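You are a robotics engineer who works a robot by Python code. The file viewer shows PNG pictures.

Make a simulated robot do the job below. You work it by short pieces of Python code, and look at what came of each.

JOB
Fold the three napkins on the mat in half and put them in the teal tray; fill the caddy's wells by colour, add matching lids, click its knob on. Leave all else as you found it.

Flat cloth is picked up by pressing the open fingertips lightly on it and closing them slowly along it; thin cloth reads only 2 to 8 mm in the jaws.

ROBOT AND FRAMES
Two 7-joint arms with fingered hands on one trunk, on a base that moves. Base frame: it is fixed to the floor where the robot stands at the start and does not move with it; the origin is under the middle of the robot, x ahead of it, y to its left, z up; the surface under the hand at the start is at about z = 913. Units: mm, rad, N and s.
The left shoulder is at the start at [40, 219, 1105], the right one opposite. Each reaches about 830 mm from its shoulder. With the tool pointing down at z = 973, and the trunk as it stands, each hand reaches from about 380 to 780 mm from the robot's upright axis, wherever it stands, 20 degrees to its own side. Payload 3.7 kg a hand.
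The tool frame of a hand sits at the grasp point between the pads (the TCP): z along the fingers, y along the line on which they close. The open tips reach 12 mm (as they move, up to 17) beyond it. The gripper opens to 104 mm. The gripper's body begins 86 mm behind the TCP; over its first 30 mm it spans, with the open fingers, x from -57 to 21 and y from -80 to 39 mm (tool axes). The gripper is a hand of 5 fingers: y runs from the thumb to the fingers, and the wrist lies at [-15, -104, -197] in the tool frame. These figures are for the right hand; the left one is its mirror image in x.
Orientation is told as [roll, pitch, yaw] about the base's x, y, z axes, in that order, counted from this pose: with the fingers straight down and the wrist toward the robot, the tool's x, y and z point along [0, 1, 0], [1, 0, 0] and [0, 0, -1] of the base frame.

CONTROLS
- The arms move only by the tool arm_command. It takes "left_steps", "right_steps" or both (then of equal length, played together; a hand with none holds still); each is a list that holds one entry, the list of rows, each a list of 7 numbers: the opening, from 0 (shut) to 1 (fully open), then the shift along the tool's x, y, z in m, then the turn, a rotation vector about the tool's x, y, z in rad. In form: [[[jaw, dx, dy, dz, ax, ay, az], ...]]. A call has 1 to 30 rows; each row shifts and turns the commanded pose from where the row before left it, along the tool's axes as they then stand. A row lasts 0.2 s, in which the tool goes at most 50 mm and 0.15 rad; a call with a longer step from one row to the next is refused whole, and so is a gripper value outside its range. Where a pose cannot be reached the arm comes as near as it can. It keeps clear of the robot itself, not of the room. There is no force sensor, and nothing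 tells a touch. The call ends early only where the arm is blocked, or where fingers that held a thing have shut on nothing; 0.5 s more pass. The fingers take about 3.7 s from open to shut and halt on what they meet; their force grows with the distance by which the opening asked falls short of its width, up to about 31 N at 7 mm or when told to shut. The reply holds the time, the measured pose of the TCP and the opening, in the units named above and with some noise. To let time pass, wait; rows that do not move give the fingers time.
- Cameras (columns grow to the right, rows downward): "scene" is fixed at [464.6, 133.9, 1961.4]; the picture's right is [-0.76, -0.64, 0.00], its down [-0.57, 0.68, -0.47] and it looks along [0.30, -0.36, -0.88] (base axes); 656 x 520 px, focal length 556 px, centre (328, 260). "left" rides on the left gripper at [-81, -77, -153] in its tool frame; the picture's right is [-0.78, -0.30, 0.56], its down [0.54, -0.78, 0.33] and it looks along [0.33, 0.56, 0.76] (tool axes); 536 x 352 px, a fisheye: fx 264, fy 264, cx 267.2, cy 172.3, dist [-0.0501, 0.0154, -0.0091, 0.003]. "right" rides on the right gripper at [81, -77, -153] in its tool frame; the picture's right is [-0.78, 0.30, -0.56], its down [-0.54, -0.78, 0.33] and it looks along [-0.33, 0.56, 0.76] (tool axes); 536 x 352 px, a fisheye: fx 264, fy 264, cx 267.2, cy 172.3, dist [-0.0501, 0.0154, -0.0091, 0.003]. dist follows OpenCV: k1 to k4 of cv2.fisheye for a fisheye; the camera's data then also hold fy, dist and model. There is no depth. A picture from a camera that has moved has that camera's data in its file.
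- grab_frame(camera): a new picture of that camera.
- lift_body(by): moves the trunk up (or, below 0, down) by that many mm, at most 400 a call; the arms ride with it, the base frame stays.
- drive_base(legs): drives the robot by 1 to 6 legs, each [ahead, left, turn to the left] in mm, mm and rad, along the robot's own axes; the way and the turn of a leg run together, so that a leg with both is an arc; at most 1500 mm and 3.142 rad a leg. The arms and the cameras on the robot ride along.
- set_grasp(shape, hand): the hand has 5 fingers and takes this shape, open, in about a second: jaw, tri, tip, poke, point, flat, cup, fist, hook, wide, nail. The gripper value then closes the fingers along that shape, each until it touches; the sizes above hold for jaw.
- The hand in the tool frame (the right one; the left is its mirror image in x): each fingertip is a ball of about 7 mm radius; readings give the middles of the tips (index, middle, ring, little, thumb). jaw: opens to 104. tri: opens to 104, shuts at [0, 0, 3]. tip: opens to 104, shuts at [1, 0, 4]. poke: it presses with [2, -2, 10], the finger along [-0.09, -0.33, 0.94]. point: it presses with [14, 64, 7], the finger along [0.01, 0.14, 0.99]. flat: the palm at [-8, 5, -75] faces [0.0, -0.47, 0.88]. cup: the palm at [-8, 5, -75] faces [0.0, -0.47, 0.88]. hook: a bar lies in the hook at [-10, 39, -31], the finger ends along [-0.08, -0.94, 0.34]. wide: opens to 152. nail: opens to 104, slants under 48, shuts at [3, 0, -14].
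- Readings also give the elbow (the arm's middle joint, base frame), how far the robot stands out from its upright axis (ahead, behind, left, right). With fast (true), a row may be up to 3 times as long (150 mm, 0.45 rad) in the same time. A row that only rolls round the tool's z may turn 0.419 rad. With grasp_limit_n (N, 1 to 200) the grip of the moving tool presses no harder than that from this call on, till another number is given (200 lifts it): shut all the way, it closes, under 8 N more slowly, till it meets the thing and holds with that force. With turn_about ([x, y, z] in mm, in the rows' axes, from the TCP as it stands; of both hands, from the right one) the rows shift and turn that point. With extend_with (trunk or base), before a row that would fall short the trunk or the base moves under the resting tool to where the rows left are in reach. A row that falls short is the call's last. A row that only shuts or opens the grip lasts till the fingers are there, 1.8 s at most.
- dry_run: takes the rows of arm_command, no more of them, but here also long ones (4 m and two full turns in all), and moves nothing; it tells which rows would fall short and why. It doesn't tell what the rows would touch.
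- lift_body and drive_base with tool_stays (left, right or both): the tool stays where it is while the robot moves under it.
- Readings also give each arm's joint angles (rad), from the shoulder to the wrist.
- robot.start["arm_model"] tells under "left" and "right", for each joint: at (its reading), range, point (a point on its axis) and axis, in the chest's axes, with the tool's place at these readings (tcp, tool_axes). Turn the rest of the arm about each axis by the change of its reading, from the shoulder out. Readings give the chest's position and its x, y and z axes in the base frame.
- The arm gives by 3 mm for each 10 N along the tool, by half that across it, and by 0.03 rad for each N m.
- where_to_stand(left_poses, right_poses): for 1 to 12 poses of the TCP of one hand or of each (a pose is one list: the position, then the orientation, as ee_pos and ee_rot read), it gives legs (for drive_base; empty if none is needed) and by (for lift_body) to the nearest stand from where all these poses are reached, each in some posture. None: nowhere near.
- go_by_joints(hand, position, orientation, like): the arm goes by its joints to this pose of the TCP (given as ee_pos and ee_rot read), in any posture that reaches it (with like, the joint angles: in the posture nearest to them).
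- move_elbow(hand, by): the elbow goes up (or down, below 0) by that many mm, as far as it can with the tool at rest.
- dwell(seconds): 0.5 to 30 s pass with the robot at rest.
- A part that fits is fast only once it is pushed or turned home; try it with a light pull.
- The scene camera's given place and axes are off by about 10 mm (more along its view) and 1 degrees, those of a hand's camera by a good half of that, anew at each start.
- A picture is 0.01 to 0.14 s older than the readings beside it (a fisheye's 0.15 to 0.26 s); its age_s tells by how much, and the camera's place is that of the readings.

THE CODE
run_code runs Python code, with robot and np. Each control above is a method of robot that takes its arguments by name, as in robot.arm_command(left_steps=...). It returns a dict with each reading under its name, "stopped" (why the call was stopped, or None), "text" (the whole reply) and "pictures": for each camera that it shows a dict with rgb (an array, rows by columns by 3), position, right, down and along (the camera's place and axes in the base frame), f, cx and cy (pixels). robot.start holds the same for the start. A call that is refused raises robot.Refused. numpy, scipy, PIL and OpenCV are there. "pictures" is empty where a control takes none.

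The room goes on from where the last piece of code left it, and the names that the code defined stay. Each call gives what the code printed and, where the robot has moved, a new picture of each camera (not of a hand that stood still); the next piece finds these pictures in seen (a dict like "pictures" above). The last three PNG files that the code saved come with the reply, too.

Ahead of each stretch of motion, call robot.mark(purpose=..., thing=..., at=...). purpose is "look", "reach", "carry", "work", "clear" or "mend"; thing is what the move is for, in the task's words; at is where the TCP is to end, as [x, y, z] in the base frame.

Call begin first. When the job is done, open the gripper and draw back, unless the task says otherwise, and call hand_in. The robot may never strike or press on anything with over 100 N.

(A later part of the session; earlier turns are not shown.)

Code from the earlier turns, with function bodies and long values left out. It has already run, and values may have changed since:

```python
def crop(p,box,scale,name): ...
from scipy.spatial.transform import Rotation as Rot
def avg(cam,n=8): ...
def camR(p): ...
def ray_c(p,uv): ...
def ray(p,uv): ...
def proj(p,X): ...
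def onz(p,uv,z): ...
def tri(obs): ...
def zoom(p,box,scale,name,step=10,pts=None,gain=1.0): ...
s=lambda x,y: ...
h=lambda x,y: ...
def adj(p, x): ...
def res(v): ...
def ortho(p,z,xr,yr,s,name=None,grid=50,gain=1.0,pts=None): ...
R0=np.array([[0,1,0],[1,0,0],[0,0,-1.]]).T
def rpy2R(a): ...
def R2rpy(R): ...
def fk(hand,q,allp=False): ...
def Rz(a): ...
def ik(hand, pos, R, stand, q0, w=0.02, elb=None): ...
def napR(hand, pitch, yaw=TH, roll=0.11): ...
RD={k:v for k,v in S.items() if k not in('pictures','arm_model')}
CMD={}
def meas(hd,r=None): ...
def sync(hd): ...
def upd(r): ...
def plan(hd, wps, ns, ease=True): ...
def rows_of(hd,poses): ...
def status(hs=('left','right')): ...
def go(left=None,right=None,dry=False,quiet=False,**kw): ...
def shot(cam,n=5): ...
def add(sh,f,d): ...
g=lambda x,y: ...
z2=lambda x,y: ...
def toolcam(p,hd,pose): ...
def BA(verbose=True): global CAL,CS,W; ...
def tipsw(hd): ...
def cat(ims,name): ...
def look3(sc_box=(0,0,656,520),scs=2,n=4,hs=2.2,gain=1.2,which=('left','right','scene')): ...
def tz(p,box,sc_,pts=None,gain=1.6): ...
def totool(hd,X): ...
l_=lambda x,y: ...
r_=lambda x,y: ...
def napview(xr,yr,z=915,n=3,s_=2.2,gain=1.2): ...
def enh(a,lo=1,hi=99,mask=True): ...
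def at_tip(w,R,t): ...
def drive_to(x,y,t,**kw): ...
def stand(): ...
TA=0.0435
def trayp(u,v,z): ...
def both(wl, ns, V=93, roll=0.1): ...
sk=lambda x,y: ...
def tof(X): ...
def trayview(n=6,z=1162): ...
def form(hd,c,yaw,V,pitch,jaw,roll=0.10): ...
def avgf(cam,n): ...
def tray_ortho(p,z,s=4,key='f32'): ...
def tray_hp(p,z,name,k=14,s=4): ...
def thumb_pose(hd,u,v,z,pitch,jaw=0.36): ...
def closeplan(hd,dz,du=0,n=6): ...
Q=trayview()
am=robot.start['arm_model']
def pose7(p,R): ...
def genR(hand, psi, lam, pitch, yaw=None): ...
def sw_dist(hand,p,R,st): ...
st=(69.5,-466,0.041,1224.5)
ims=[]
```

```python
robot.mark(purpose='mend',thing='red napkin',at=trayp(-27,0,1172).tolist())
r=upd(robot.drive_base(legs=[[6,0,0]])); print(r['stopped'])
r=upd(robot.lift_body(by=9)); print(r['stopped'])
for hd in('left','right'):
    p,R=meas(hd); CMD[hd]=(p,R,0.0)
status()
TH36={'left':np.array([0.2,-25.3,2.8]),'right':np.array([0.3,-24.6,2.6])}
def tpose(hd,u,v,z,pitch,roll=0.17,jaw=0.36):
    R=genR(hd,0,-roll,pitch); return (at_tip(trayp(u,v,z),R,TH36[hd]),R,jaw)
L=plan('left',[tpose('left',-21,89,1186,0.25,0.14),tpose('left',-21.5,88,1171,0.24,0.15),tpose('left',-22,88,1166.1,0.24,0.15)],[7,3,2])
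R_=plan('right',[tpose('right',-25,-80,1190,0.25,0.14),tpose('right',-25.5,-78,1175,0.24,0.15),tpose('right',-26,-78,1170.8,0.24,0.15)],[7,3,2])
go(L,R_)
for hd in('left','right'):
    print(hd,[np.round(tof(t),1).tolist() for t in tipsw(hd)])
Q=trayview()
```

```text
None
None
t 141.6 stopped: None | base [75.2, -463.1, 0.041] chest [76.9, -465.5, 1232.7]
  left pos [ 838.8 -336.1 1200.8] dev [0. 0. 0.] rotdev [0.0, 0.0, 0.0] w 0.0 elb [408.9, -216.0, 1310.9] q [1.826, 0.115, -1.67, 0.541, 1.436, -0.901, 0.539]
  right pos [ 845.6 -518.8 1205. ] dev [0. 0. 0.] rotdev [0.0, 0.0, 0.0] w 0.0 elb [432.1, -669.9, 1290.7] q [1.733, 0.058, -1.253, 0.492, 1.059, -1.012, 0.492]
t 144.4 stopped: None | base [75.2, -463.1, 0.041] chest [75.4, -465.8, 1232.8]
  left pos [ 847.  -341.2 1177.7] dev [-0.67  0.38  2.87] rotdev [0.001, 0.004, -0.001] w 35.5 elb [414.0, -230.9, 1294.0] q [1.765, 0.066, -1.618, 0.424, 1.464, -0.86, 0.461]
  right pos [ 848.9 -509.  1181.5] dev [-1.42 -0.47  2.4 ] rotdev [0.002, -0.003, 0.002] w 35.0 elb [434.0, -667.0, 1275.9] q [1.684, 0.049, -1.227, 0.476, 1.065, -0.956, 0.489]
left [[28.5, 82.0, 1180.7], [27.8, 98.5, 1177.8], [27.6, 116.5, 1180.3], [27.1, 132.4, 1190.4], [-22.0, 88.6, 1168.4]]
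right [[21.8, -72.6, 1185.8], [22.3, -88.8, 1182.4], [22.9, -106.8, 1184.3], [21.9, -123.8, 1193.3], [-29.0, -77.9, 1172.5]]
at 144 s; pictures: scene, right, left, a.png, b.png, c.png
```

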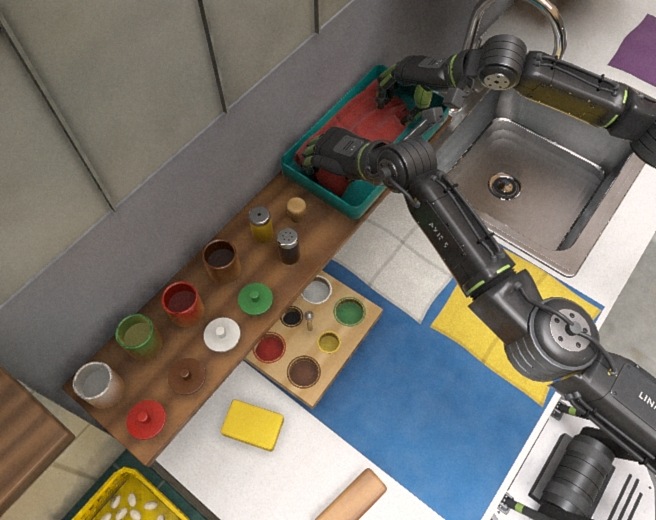

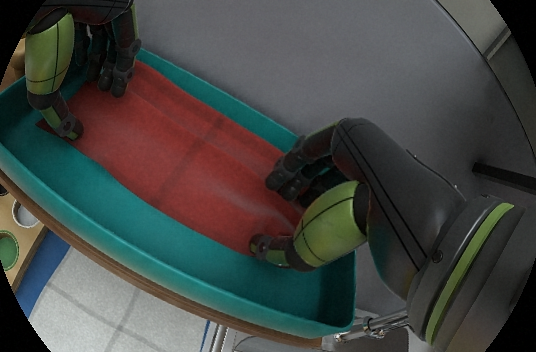

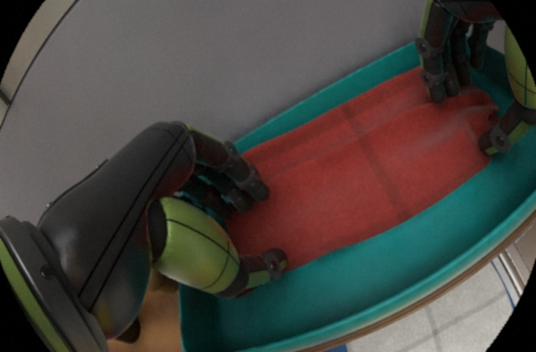

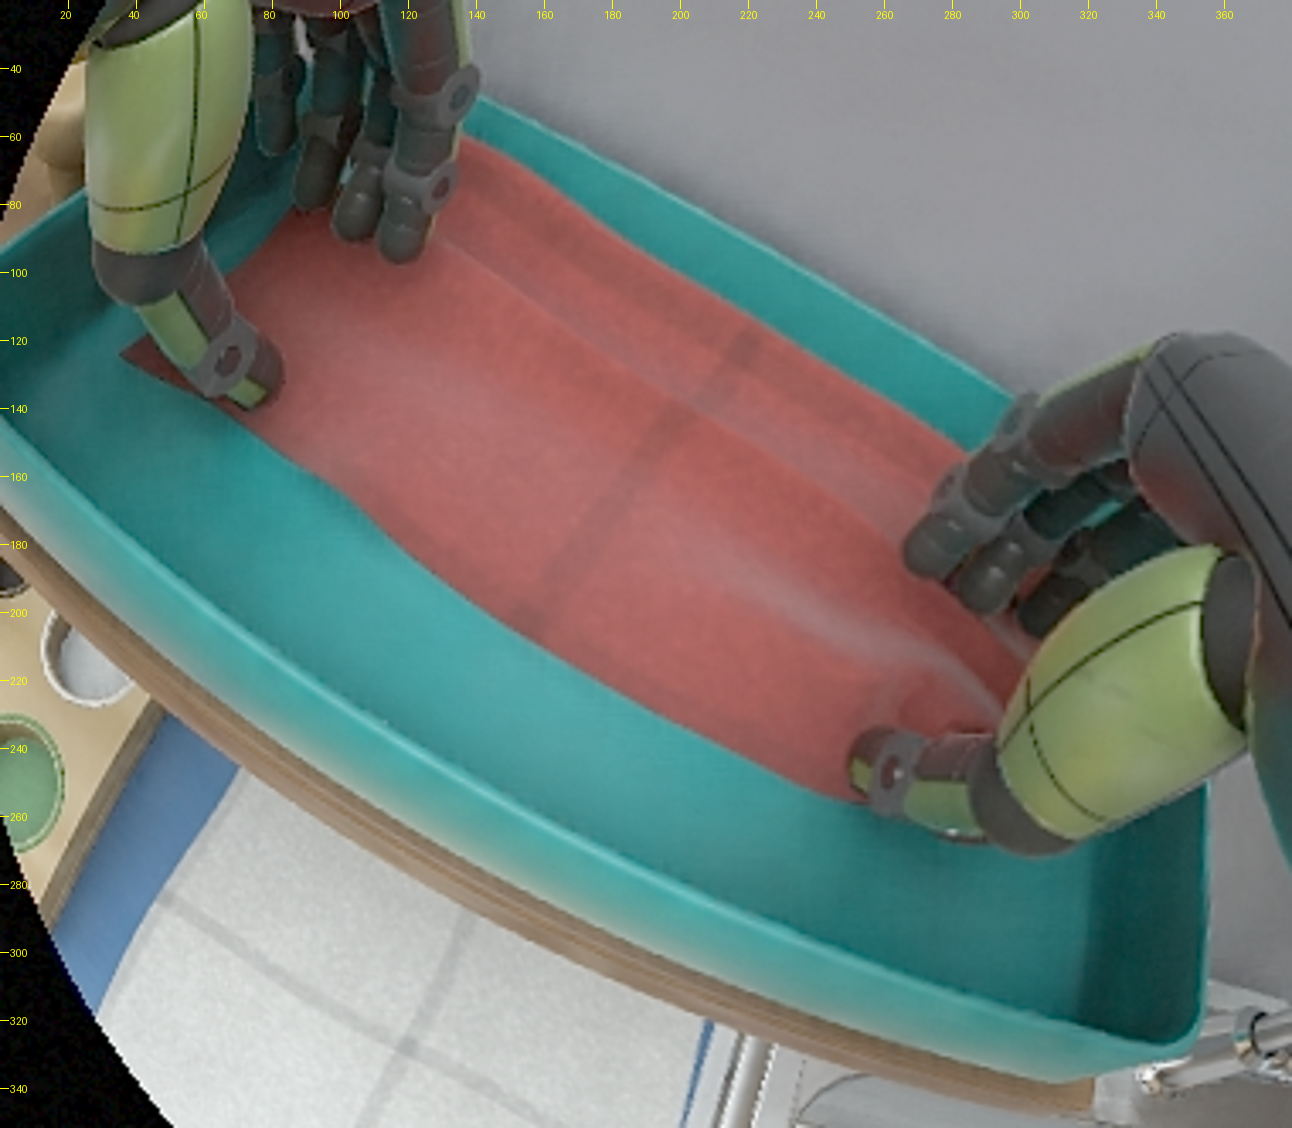

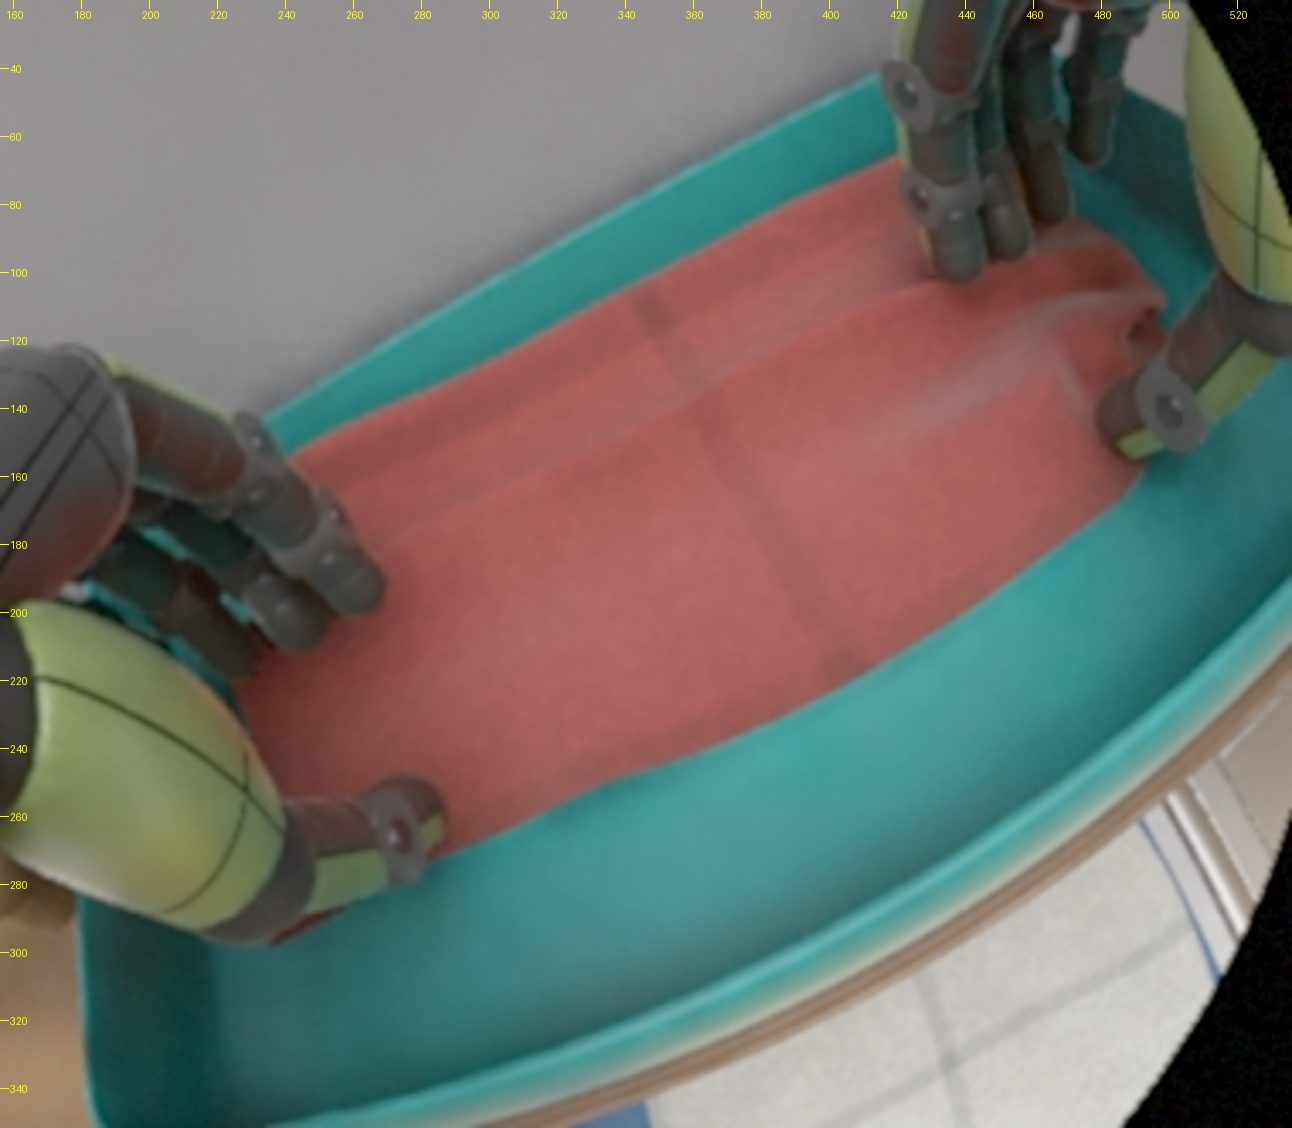

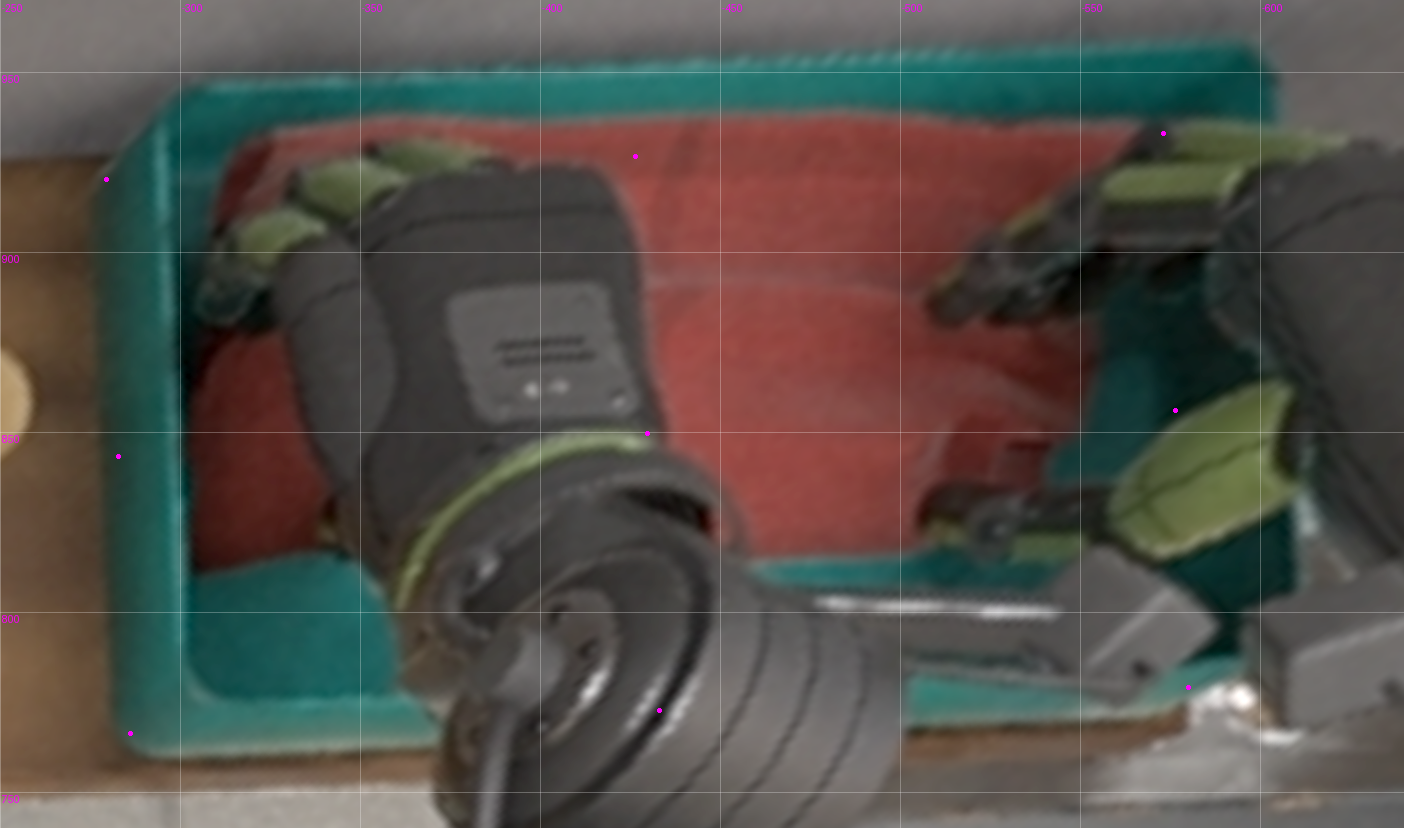

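```python
L=plan('left',[tpose('left',-54,88,1165.6,0.10,0.17)],[8])
R_=plan('right',[tpose('right',-55,-79,1170.6,0.10,0.17)],[8])
r=go(L,R_,dry=True)
if 'every row' in r['text']:
    go(L,R_)
    for hd in('left','right'):
        print(hd,[np.round(tof(t),1).tolist() for t in tipsw(hd)])
    Q=trayview()
```

```text
left 8 rows, max step 5.0 0.023
right 8 rows, max step 4.5 0.023
every row is in reach
left fingertips at the last pose, as now bent (base frame): [[843.0, -348.0, 1171.0], [842.0, -331.0, 1169.0], [841.0, -314.0, 1170.0], [842.0, -298.0, 1179.0], [792.0, -344.0, 1166.0]]
right fingertips at the last pose, as now bent (base frame): [[848.0, -503.0, 1176.0], [849.0, -520.0, 1173.0], [850.0, -537.0, 1174.0], [851.0, -554.0, 1184.0], [796.0, -511.0, 1171.0]]
t 146.4 stopped: None | base [75.2, -463.1, 0.041] chest [75.5, -465.7, 1232.8]
  left pos [ 815.6 -342.5 1175.1] dev [-1.08  0.37  4.19] rotdev [-0.001, -0.001, -0.002] w 36.8 elb [411.1, -212.9, 1300.8] q [1.787, 0.124, -1.592, 0.532, 1.496, -1.012, 0.501]
  right pos [ 821.3 -511.  1177.8] dev [-1.02 -0.2   2.24] rotdev [0.001, 0.001, -0.003] w 37.4 elb [434.1, -671.1, 1282.0] q [1.7, 0.061, -1.194, 0.494, 1.119, -1.117, 0.478]
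left [[-2.8, 82.0, 1174.5], [-3.8, 98.4, 1171.4], [-3.6, 116.4, 1173.6], [-2.8, 132.6, 1183.3], [-57.3, 88.9, 1169.5]]
right [[-5.5, -73.5, 1178.5], [-5.5, -89.7, 1174.7], [-4.7, -107.7, 1176.2], [-4.5, -124.8, 1184.9], [-59.9, -80.1, 1172.1]]
at 146 s; pictures: scene, right, left, a.png, b.png, c.png
```

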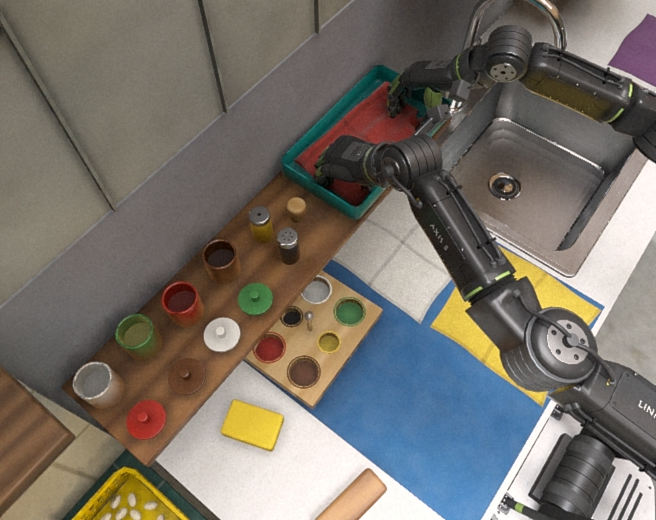

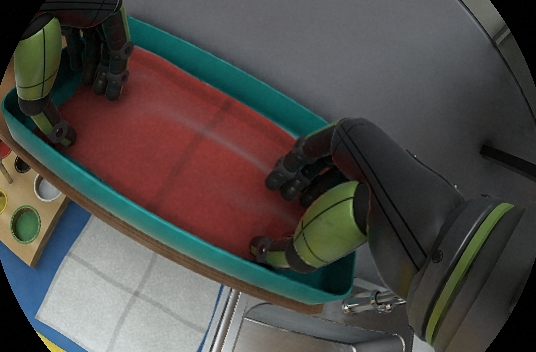

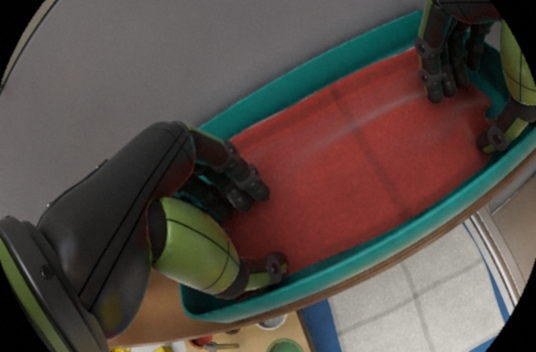

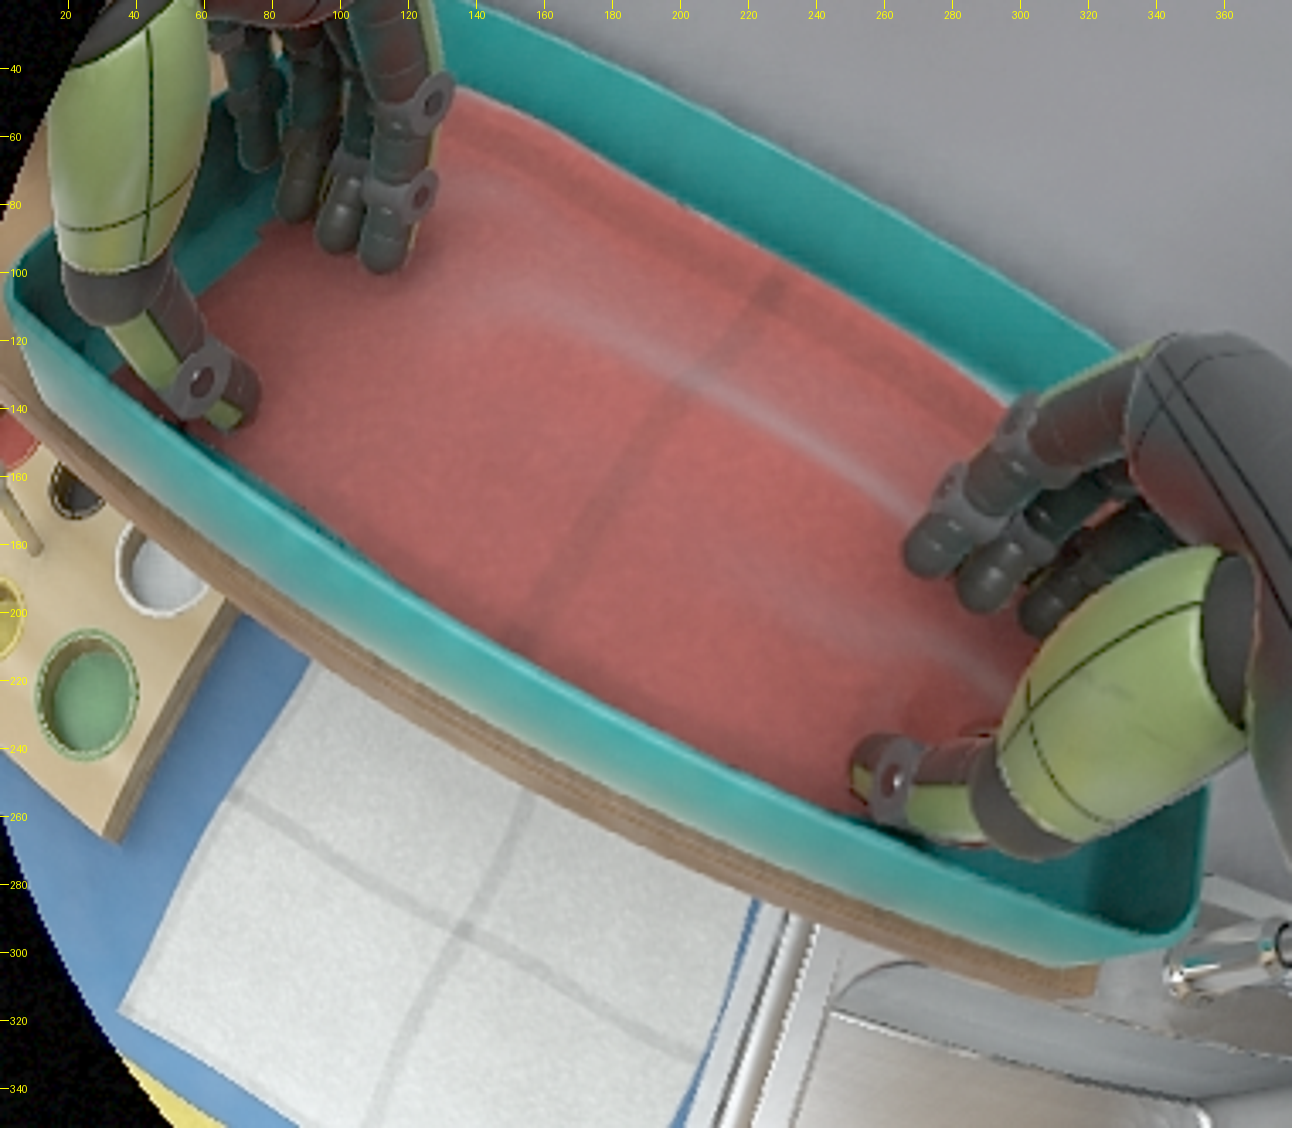

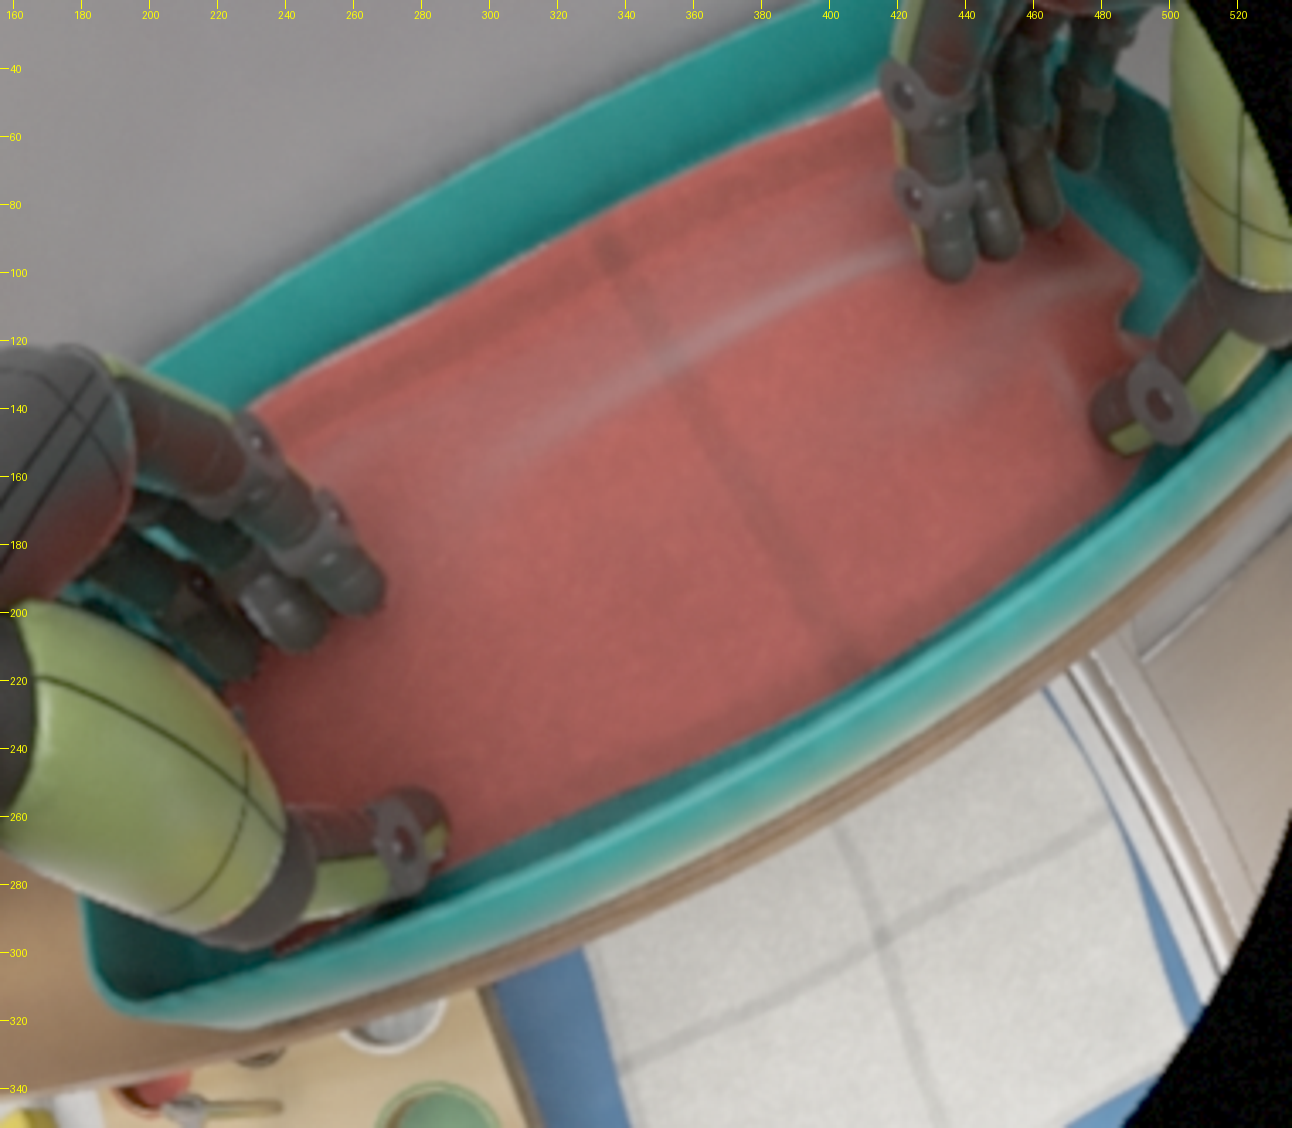

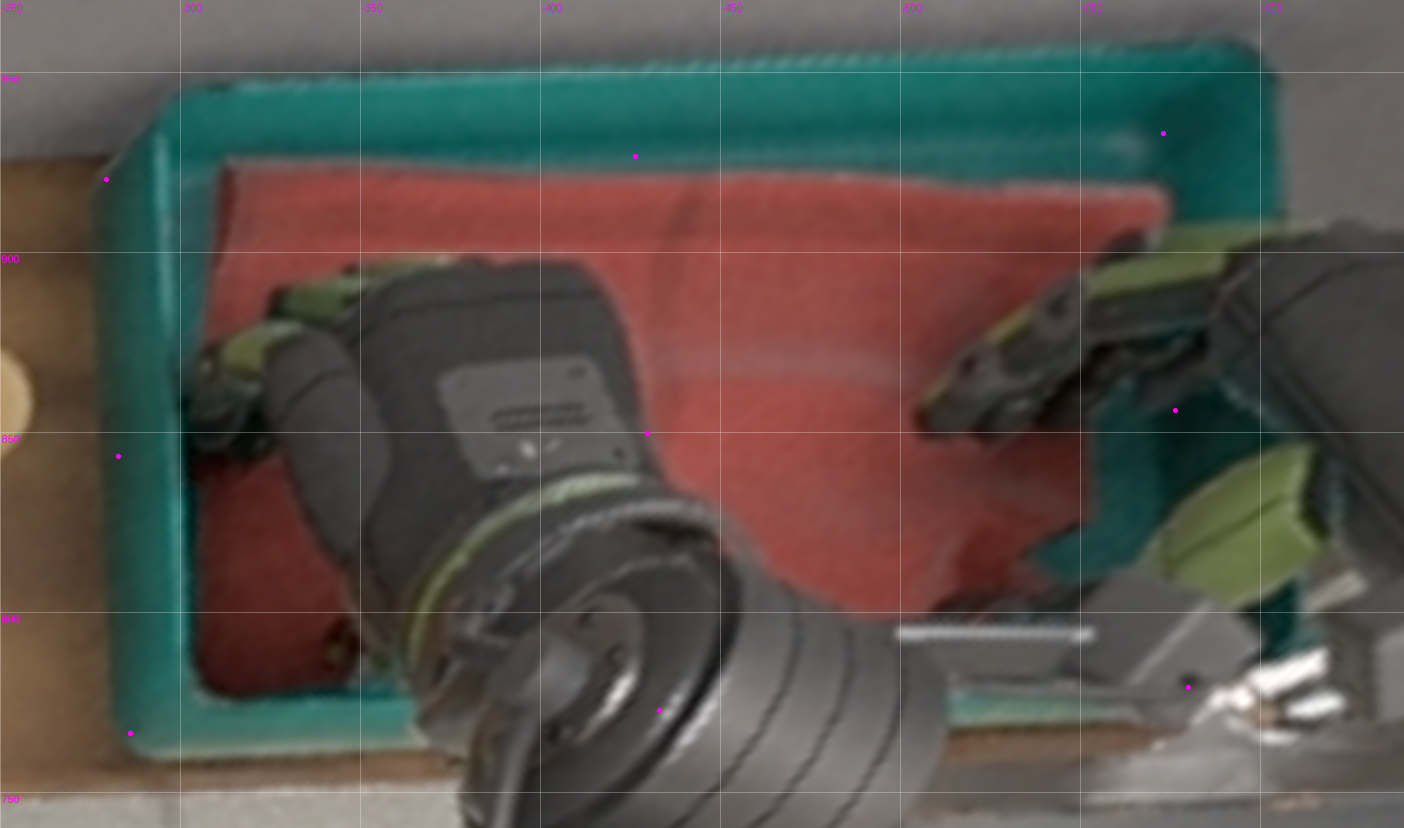

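```python
def close2(hd,u,v,z,p0=0.078,p1=0.20,roll=0.17,n=7):
    a=tpose(hd,u,v,z,p0,roll); rows=[a]
    for i in range(n):
        rows.append((a[0],genR(hd,0,-roll,p0+(p1-p0)*((i+1)/n)**1.5),0.0))
    return rows+[rows[-1]]
go(close2('left',-54,88,1165.8),close2('right',-55,-79,1170.2),grasp_limit_n=14)
for hd in('left','right'):
    print(hd,[np.round(tof(t),1).tolist() for t in tipsw(hd)])
Q=trayview()
```

```text
t 148.7 stopped: None | base [75.2, -463.1, 0.041] chest [74.6, -465.6, 1232.6]
  left pos [ 814.1 -343.2 1174.8] dev [-2.69 -0.33  4.24] rotdev [0.001, -0.002, -0.005] w 0.0 elb [404.8, -177.0, 1300.0] q [1.791, 0.241, -1.639, 0.785, 1.377, -0.911, 0.688]
  right pos [ 819.4 -510.7 1177.8] dev [-3.03  0.09  3.18] rotdev [0.003, -0.002, 0.001] w 0.0 elb [435.0, -710.0, 1263.1] q [1.644, 0.185, -1.222, 0.771, 1.026, -1.068, 0.642]
left [[-28.1, 81.1, 1171.9], [-28.3, 98.3, 1168.4], [-30.3, 115.3, 1169.0], [-30.8, 130.9, 1180.5], [-38.0, 87.2, 1169.0]]
right [[-30.0, -75.0, 1175.8], [-30.6, -90.4, 1172.3], [-33.9, -108.0, 1173.7], [-33.5, -123.8, 1182.3], [-43.4, -79.6, 1172.7]]
at 149 s; pictures: scene, right, left, a.png, b.png, c.png
```

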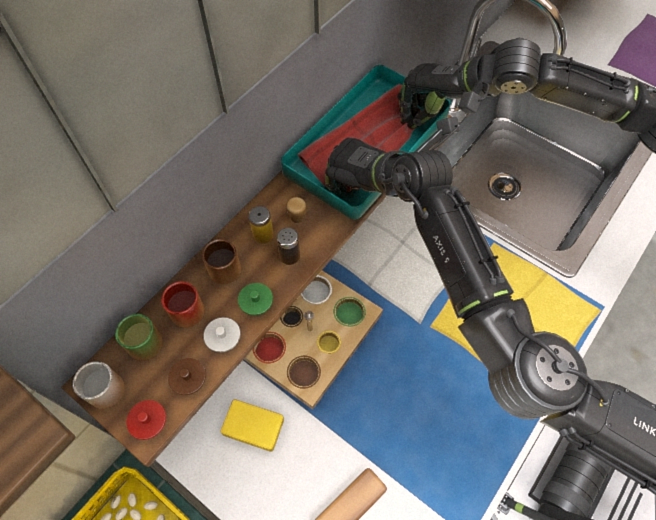

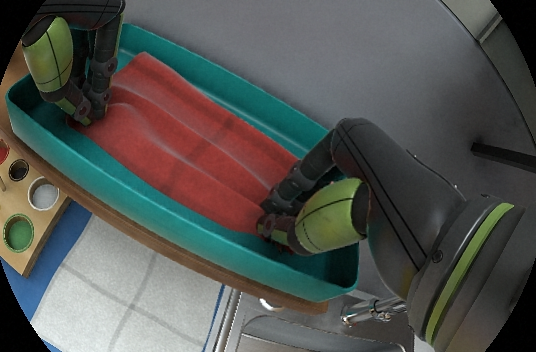

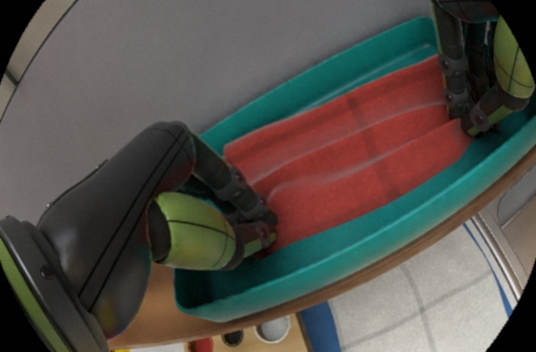

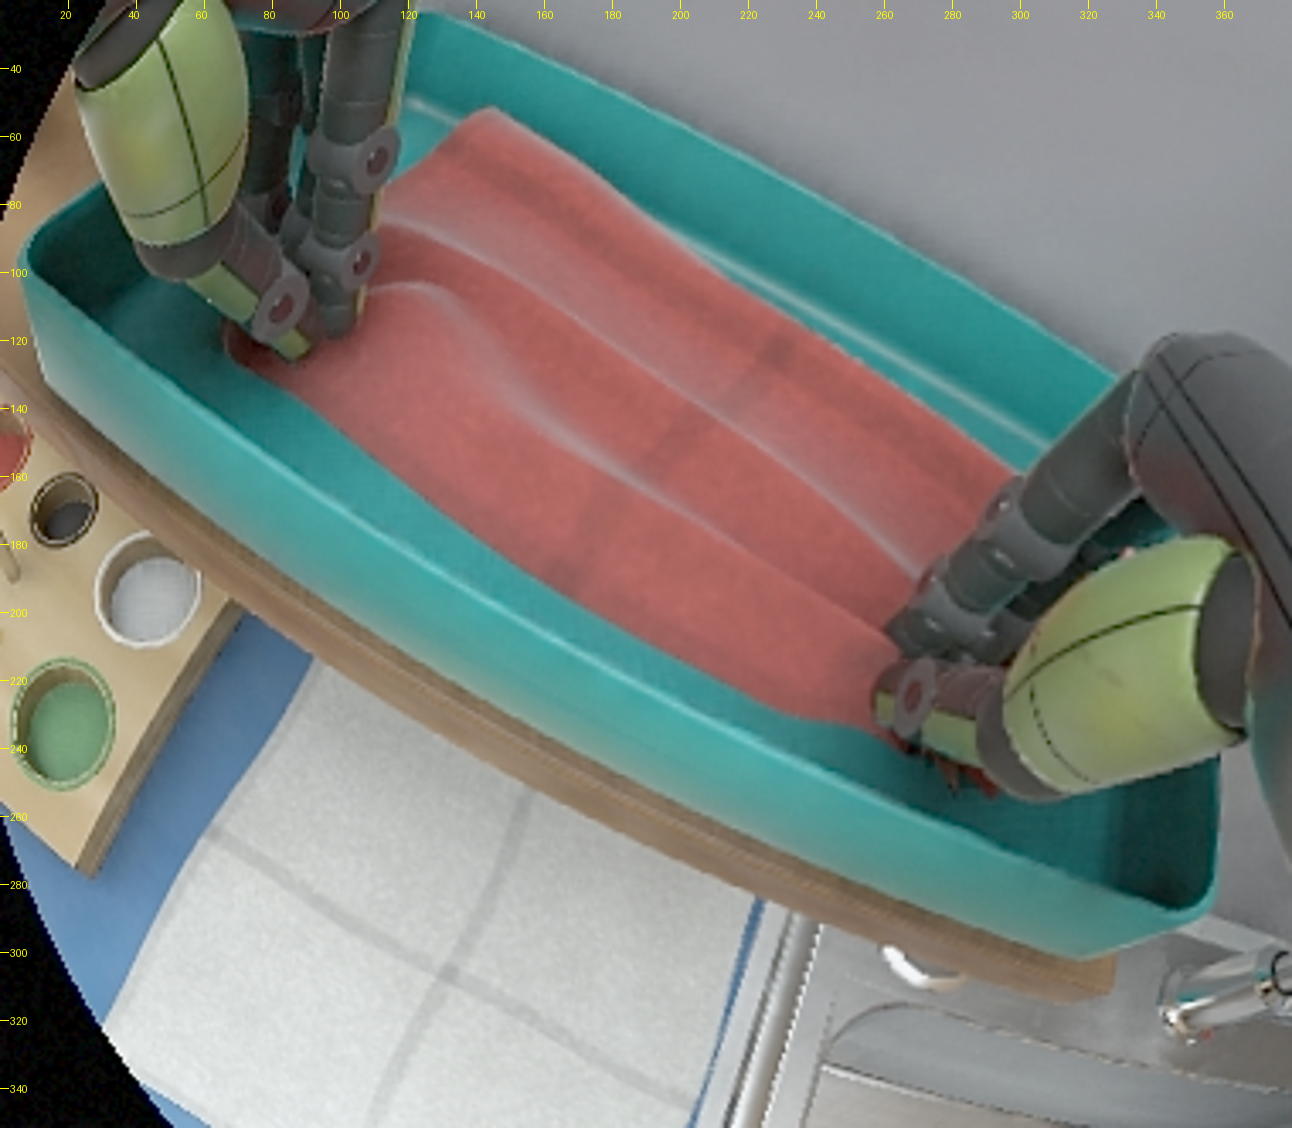

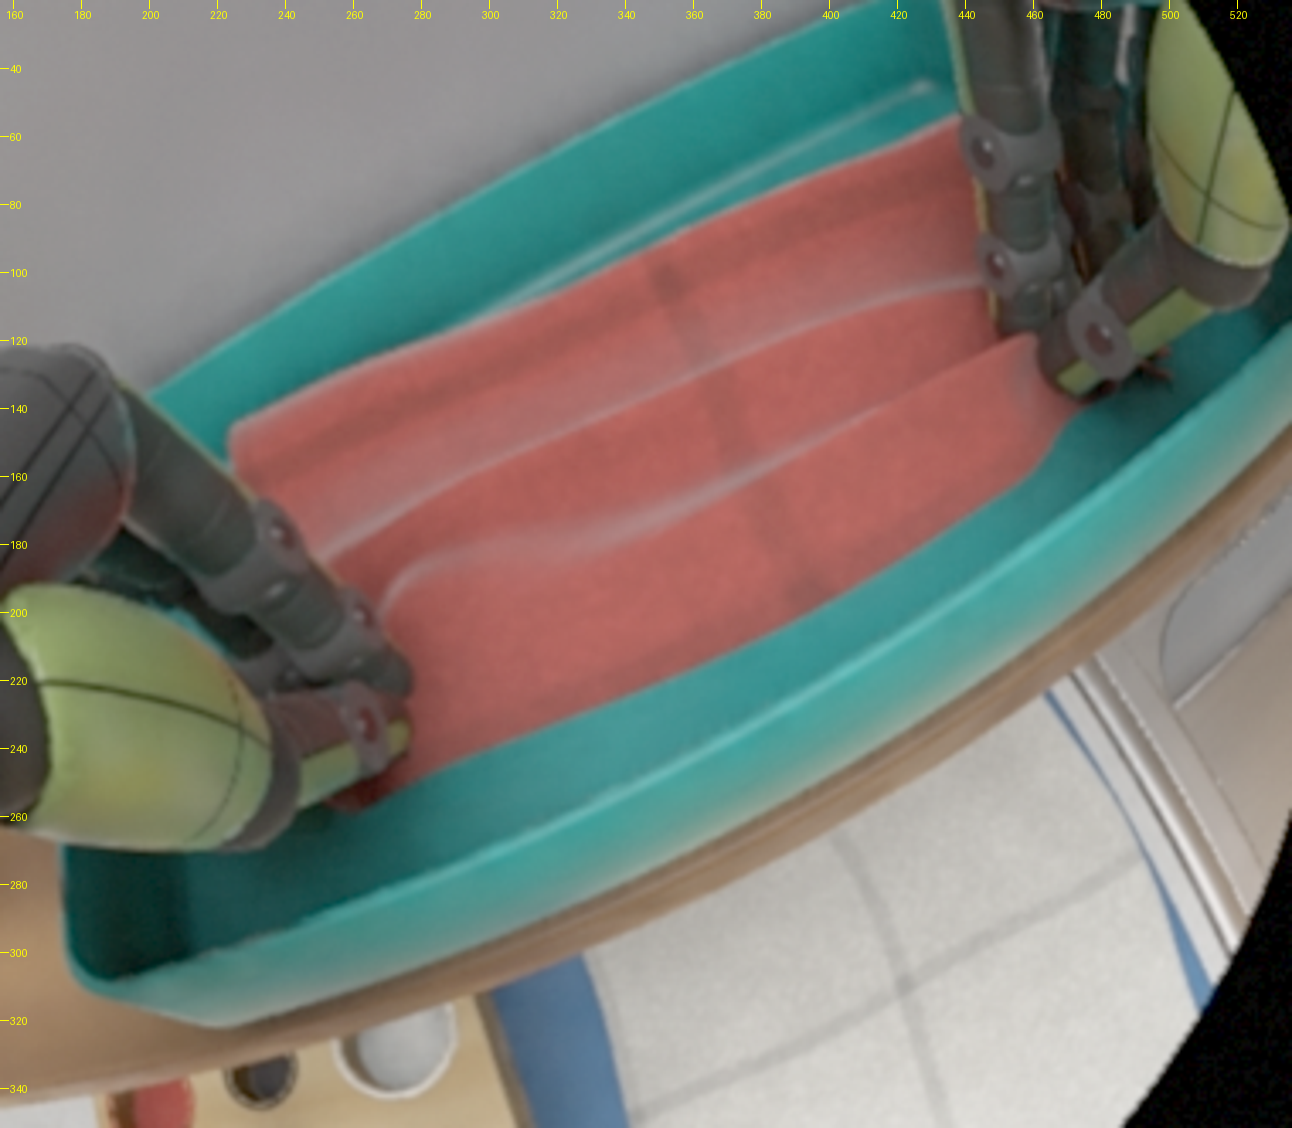

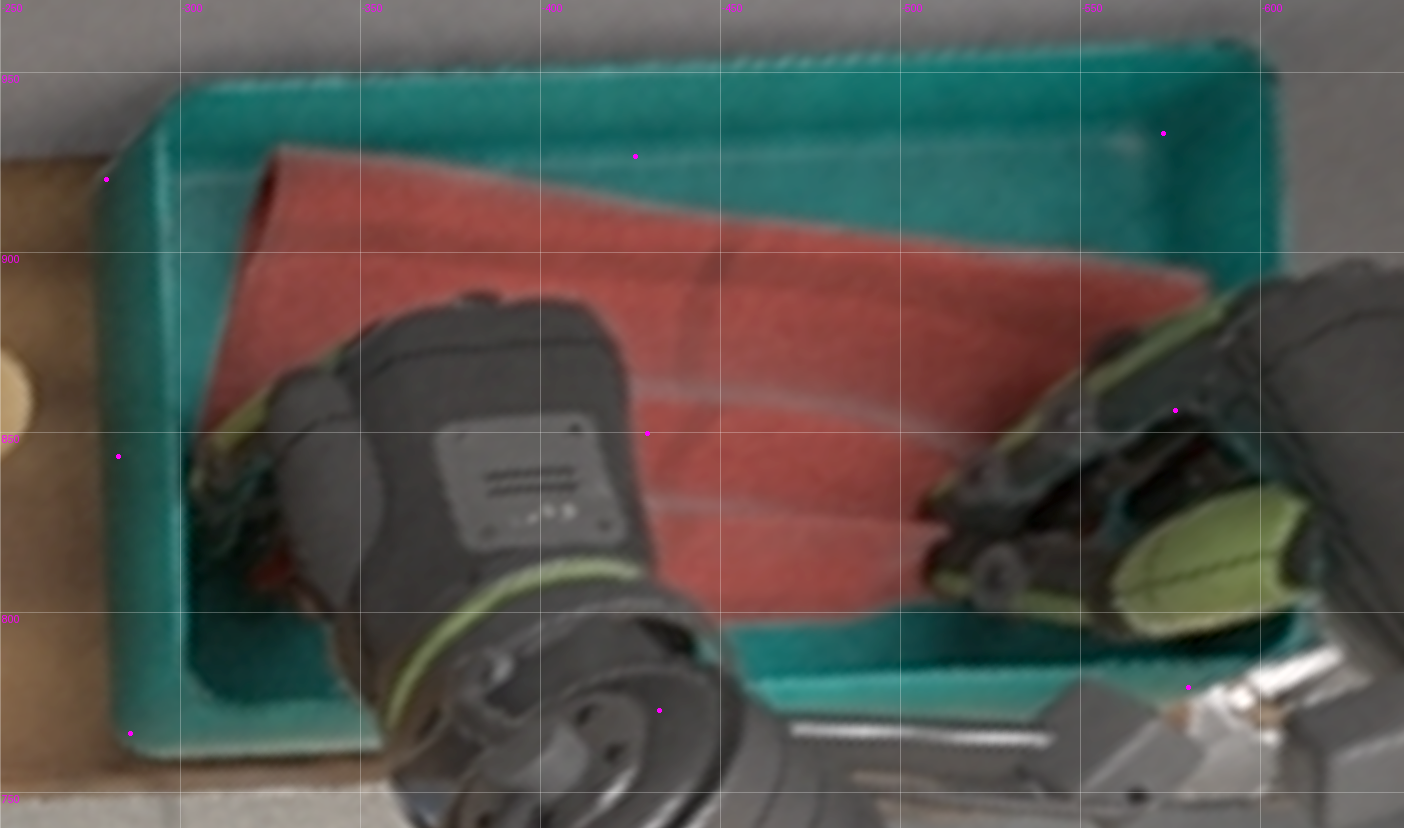

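```python
L=plan('left',[(CMD['left'][0]+Rz(TA)@np.array([0,0,30]),None,0)],[5]); R_=plan('right',[(CMD['right'][0]+Rz(TA)@np.array([0,0,29]),None,0)],[5])
go(L,R_)
print(RD['left_fingertips'],RD['right_fingertips'])
Q=trayview()
```

```text
t 151.2 stopped: None | base [75.2, -463.1, 0.041] chest [76.4, -465.3, 1233.9]
  left pos [ 816.2 -343.  1200.7] dev [-0.59 -0.13  0.14] rotdev [0.001, -0.001, -0.005] w 0.0 elb [405.2, -186.1, 1312.0] q [1.822, 0.211, -1.606, 0.723, 1.403, -0.955, 0.632]
  right pos [ 822.  -510.5 1204.3] dev [-0.43  0.29  0.68] rotdev [0.003, -0.001, -0.001] w 0.0 elb [433.0, -700.1, 1283.2] q [1.705, 0.154, -1.234, 0.698, 1.077, -1.086, 0.602]
[[-4.4, 3.5, 4.3], [11.3, 2.0, 5.1], [27.9, 0.1, 1.3], [41.3, 1.8, -12.6], [-0.3, -4.1, 3.4]] [[2.5, 2.3, 3.8], [-11.8, 1.9, 4.0], [-28.7, -1.0, -1.0], [-42.9, 1.1, -11.9], [-0.6, -10.5, 3.0]]
at 153 s; pictures: scene, right, left, a.png, b.png, c.png
```

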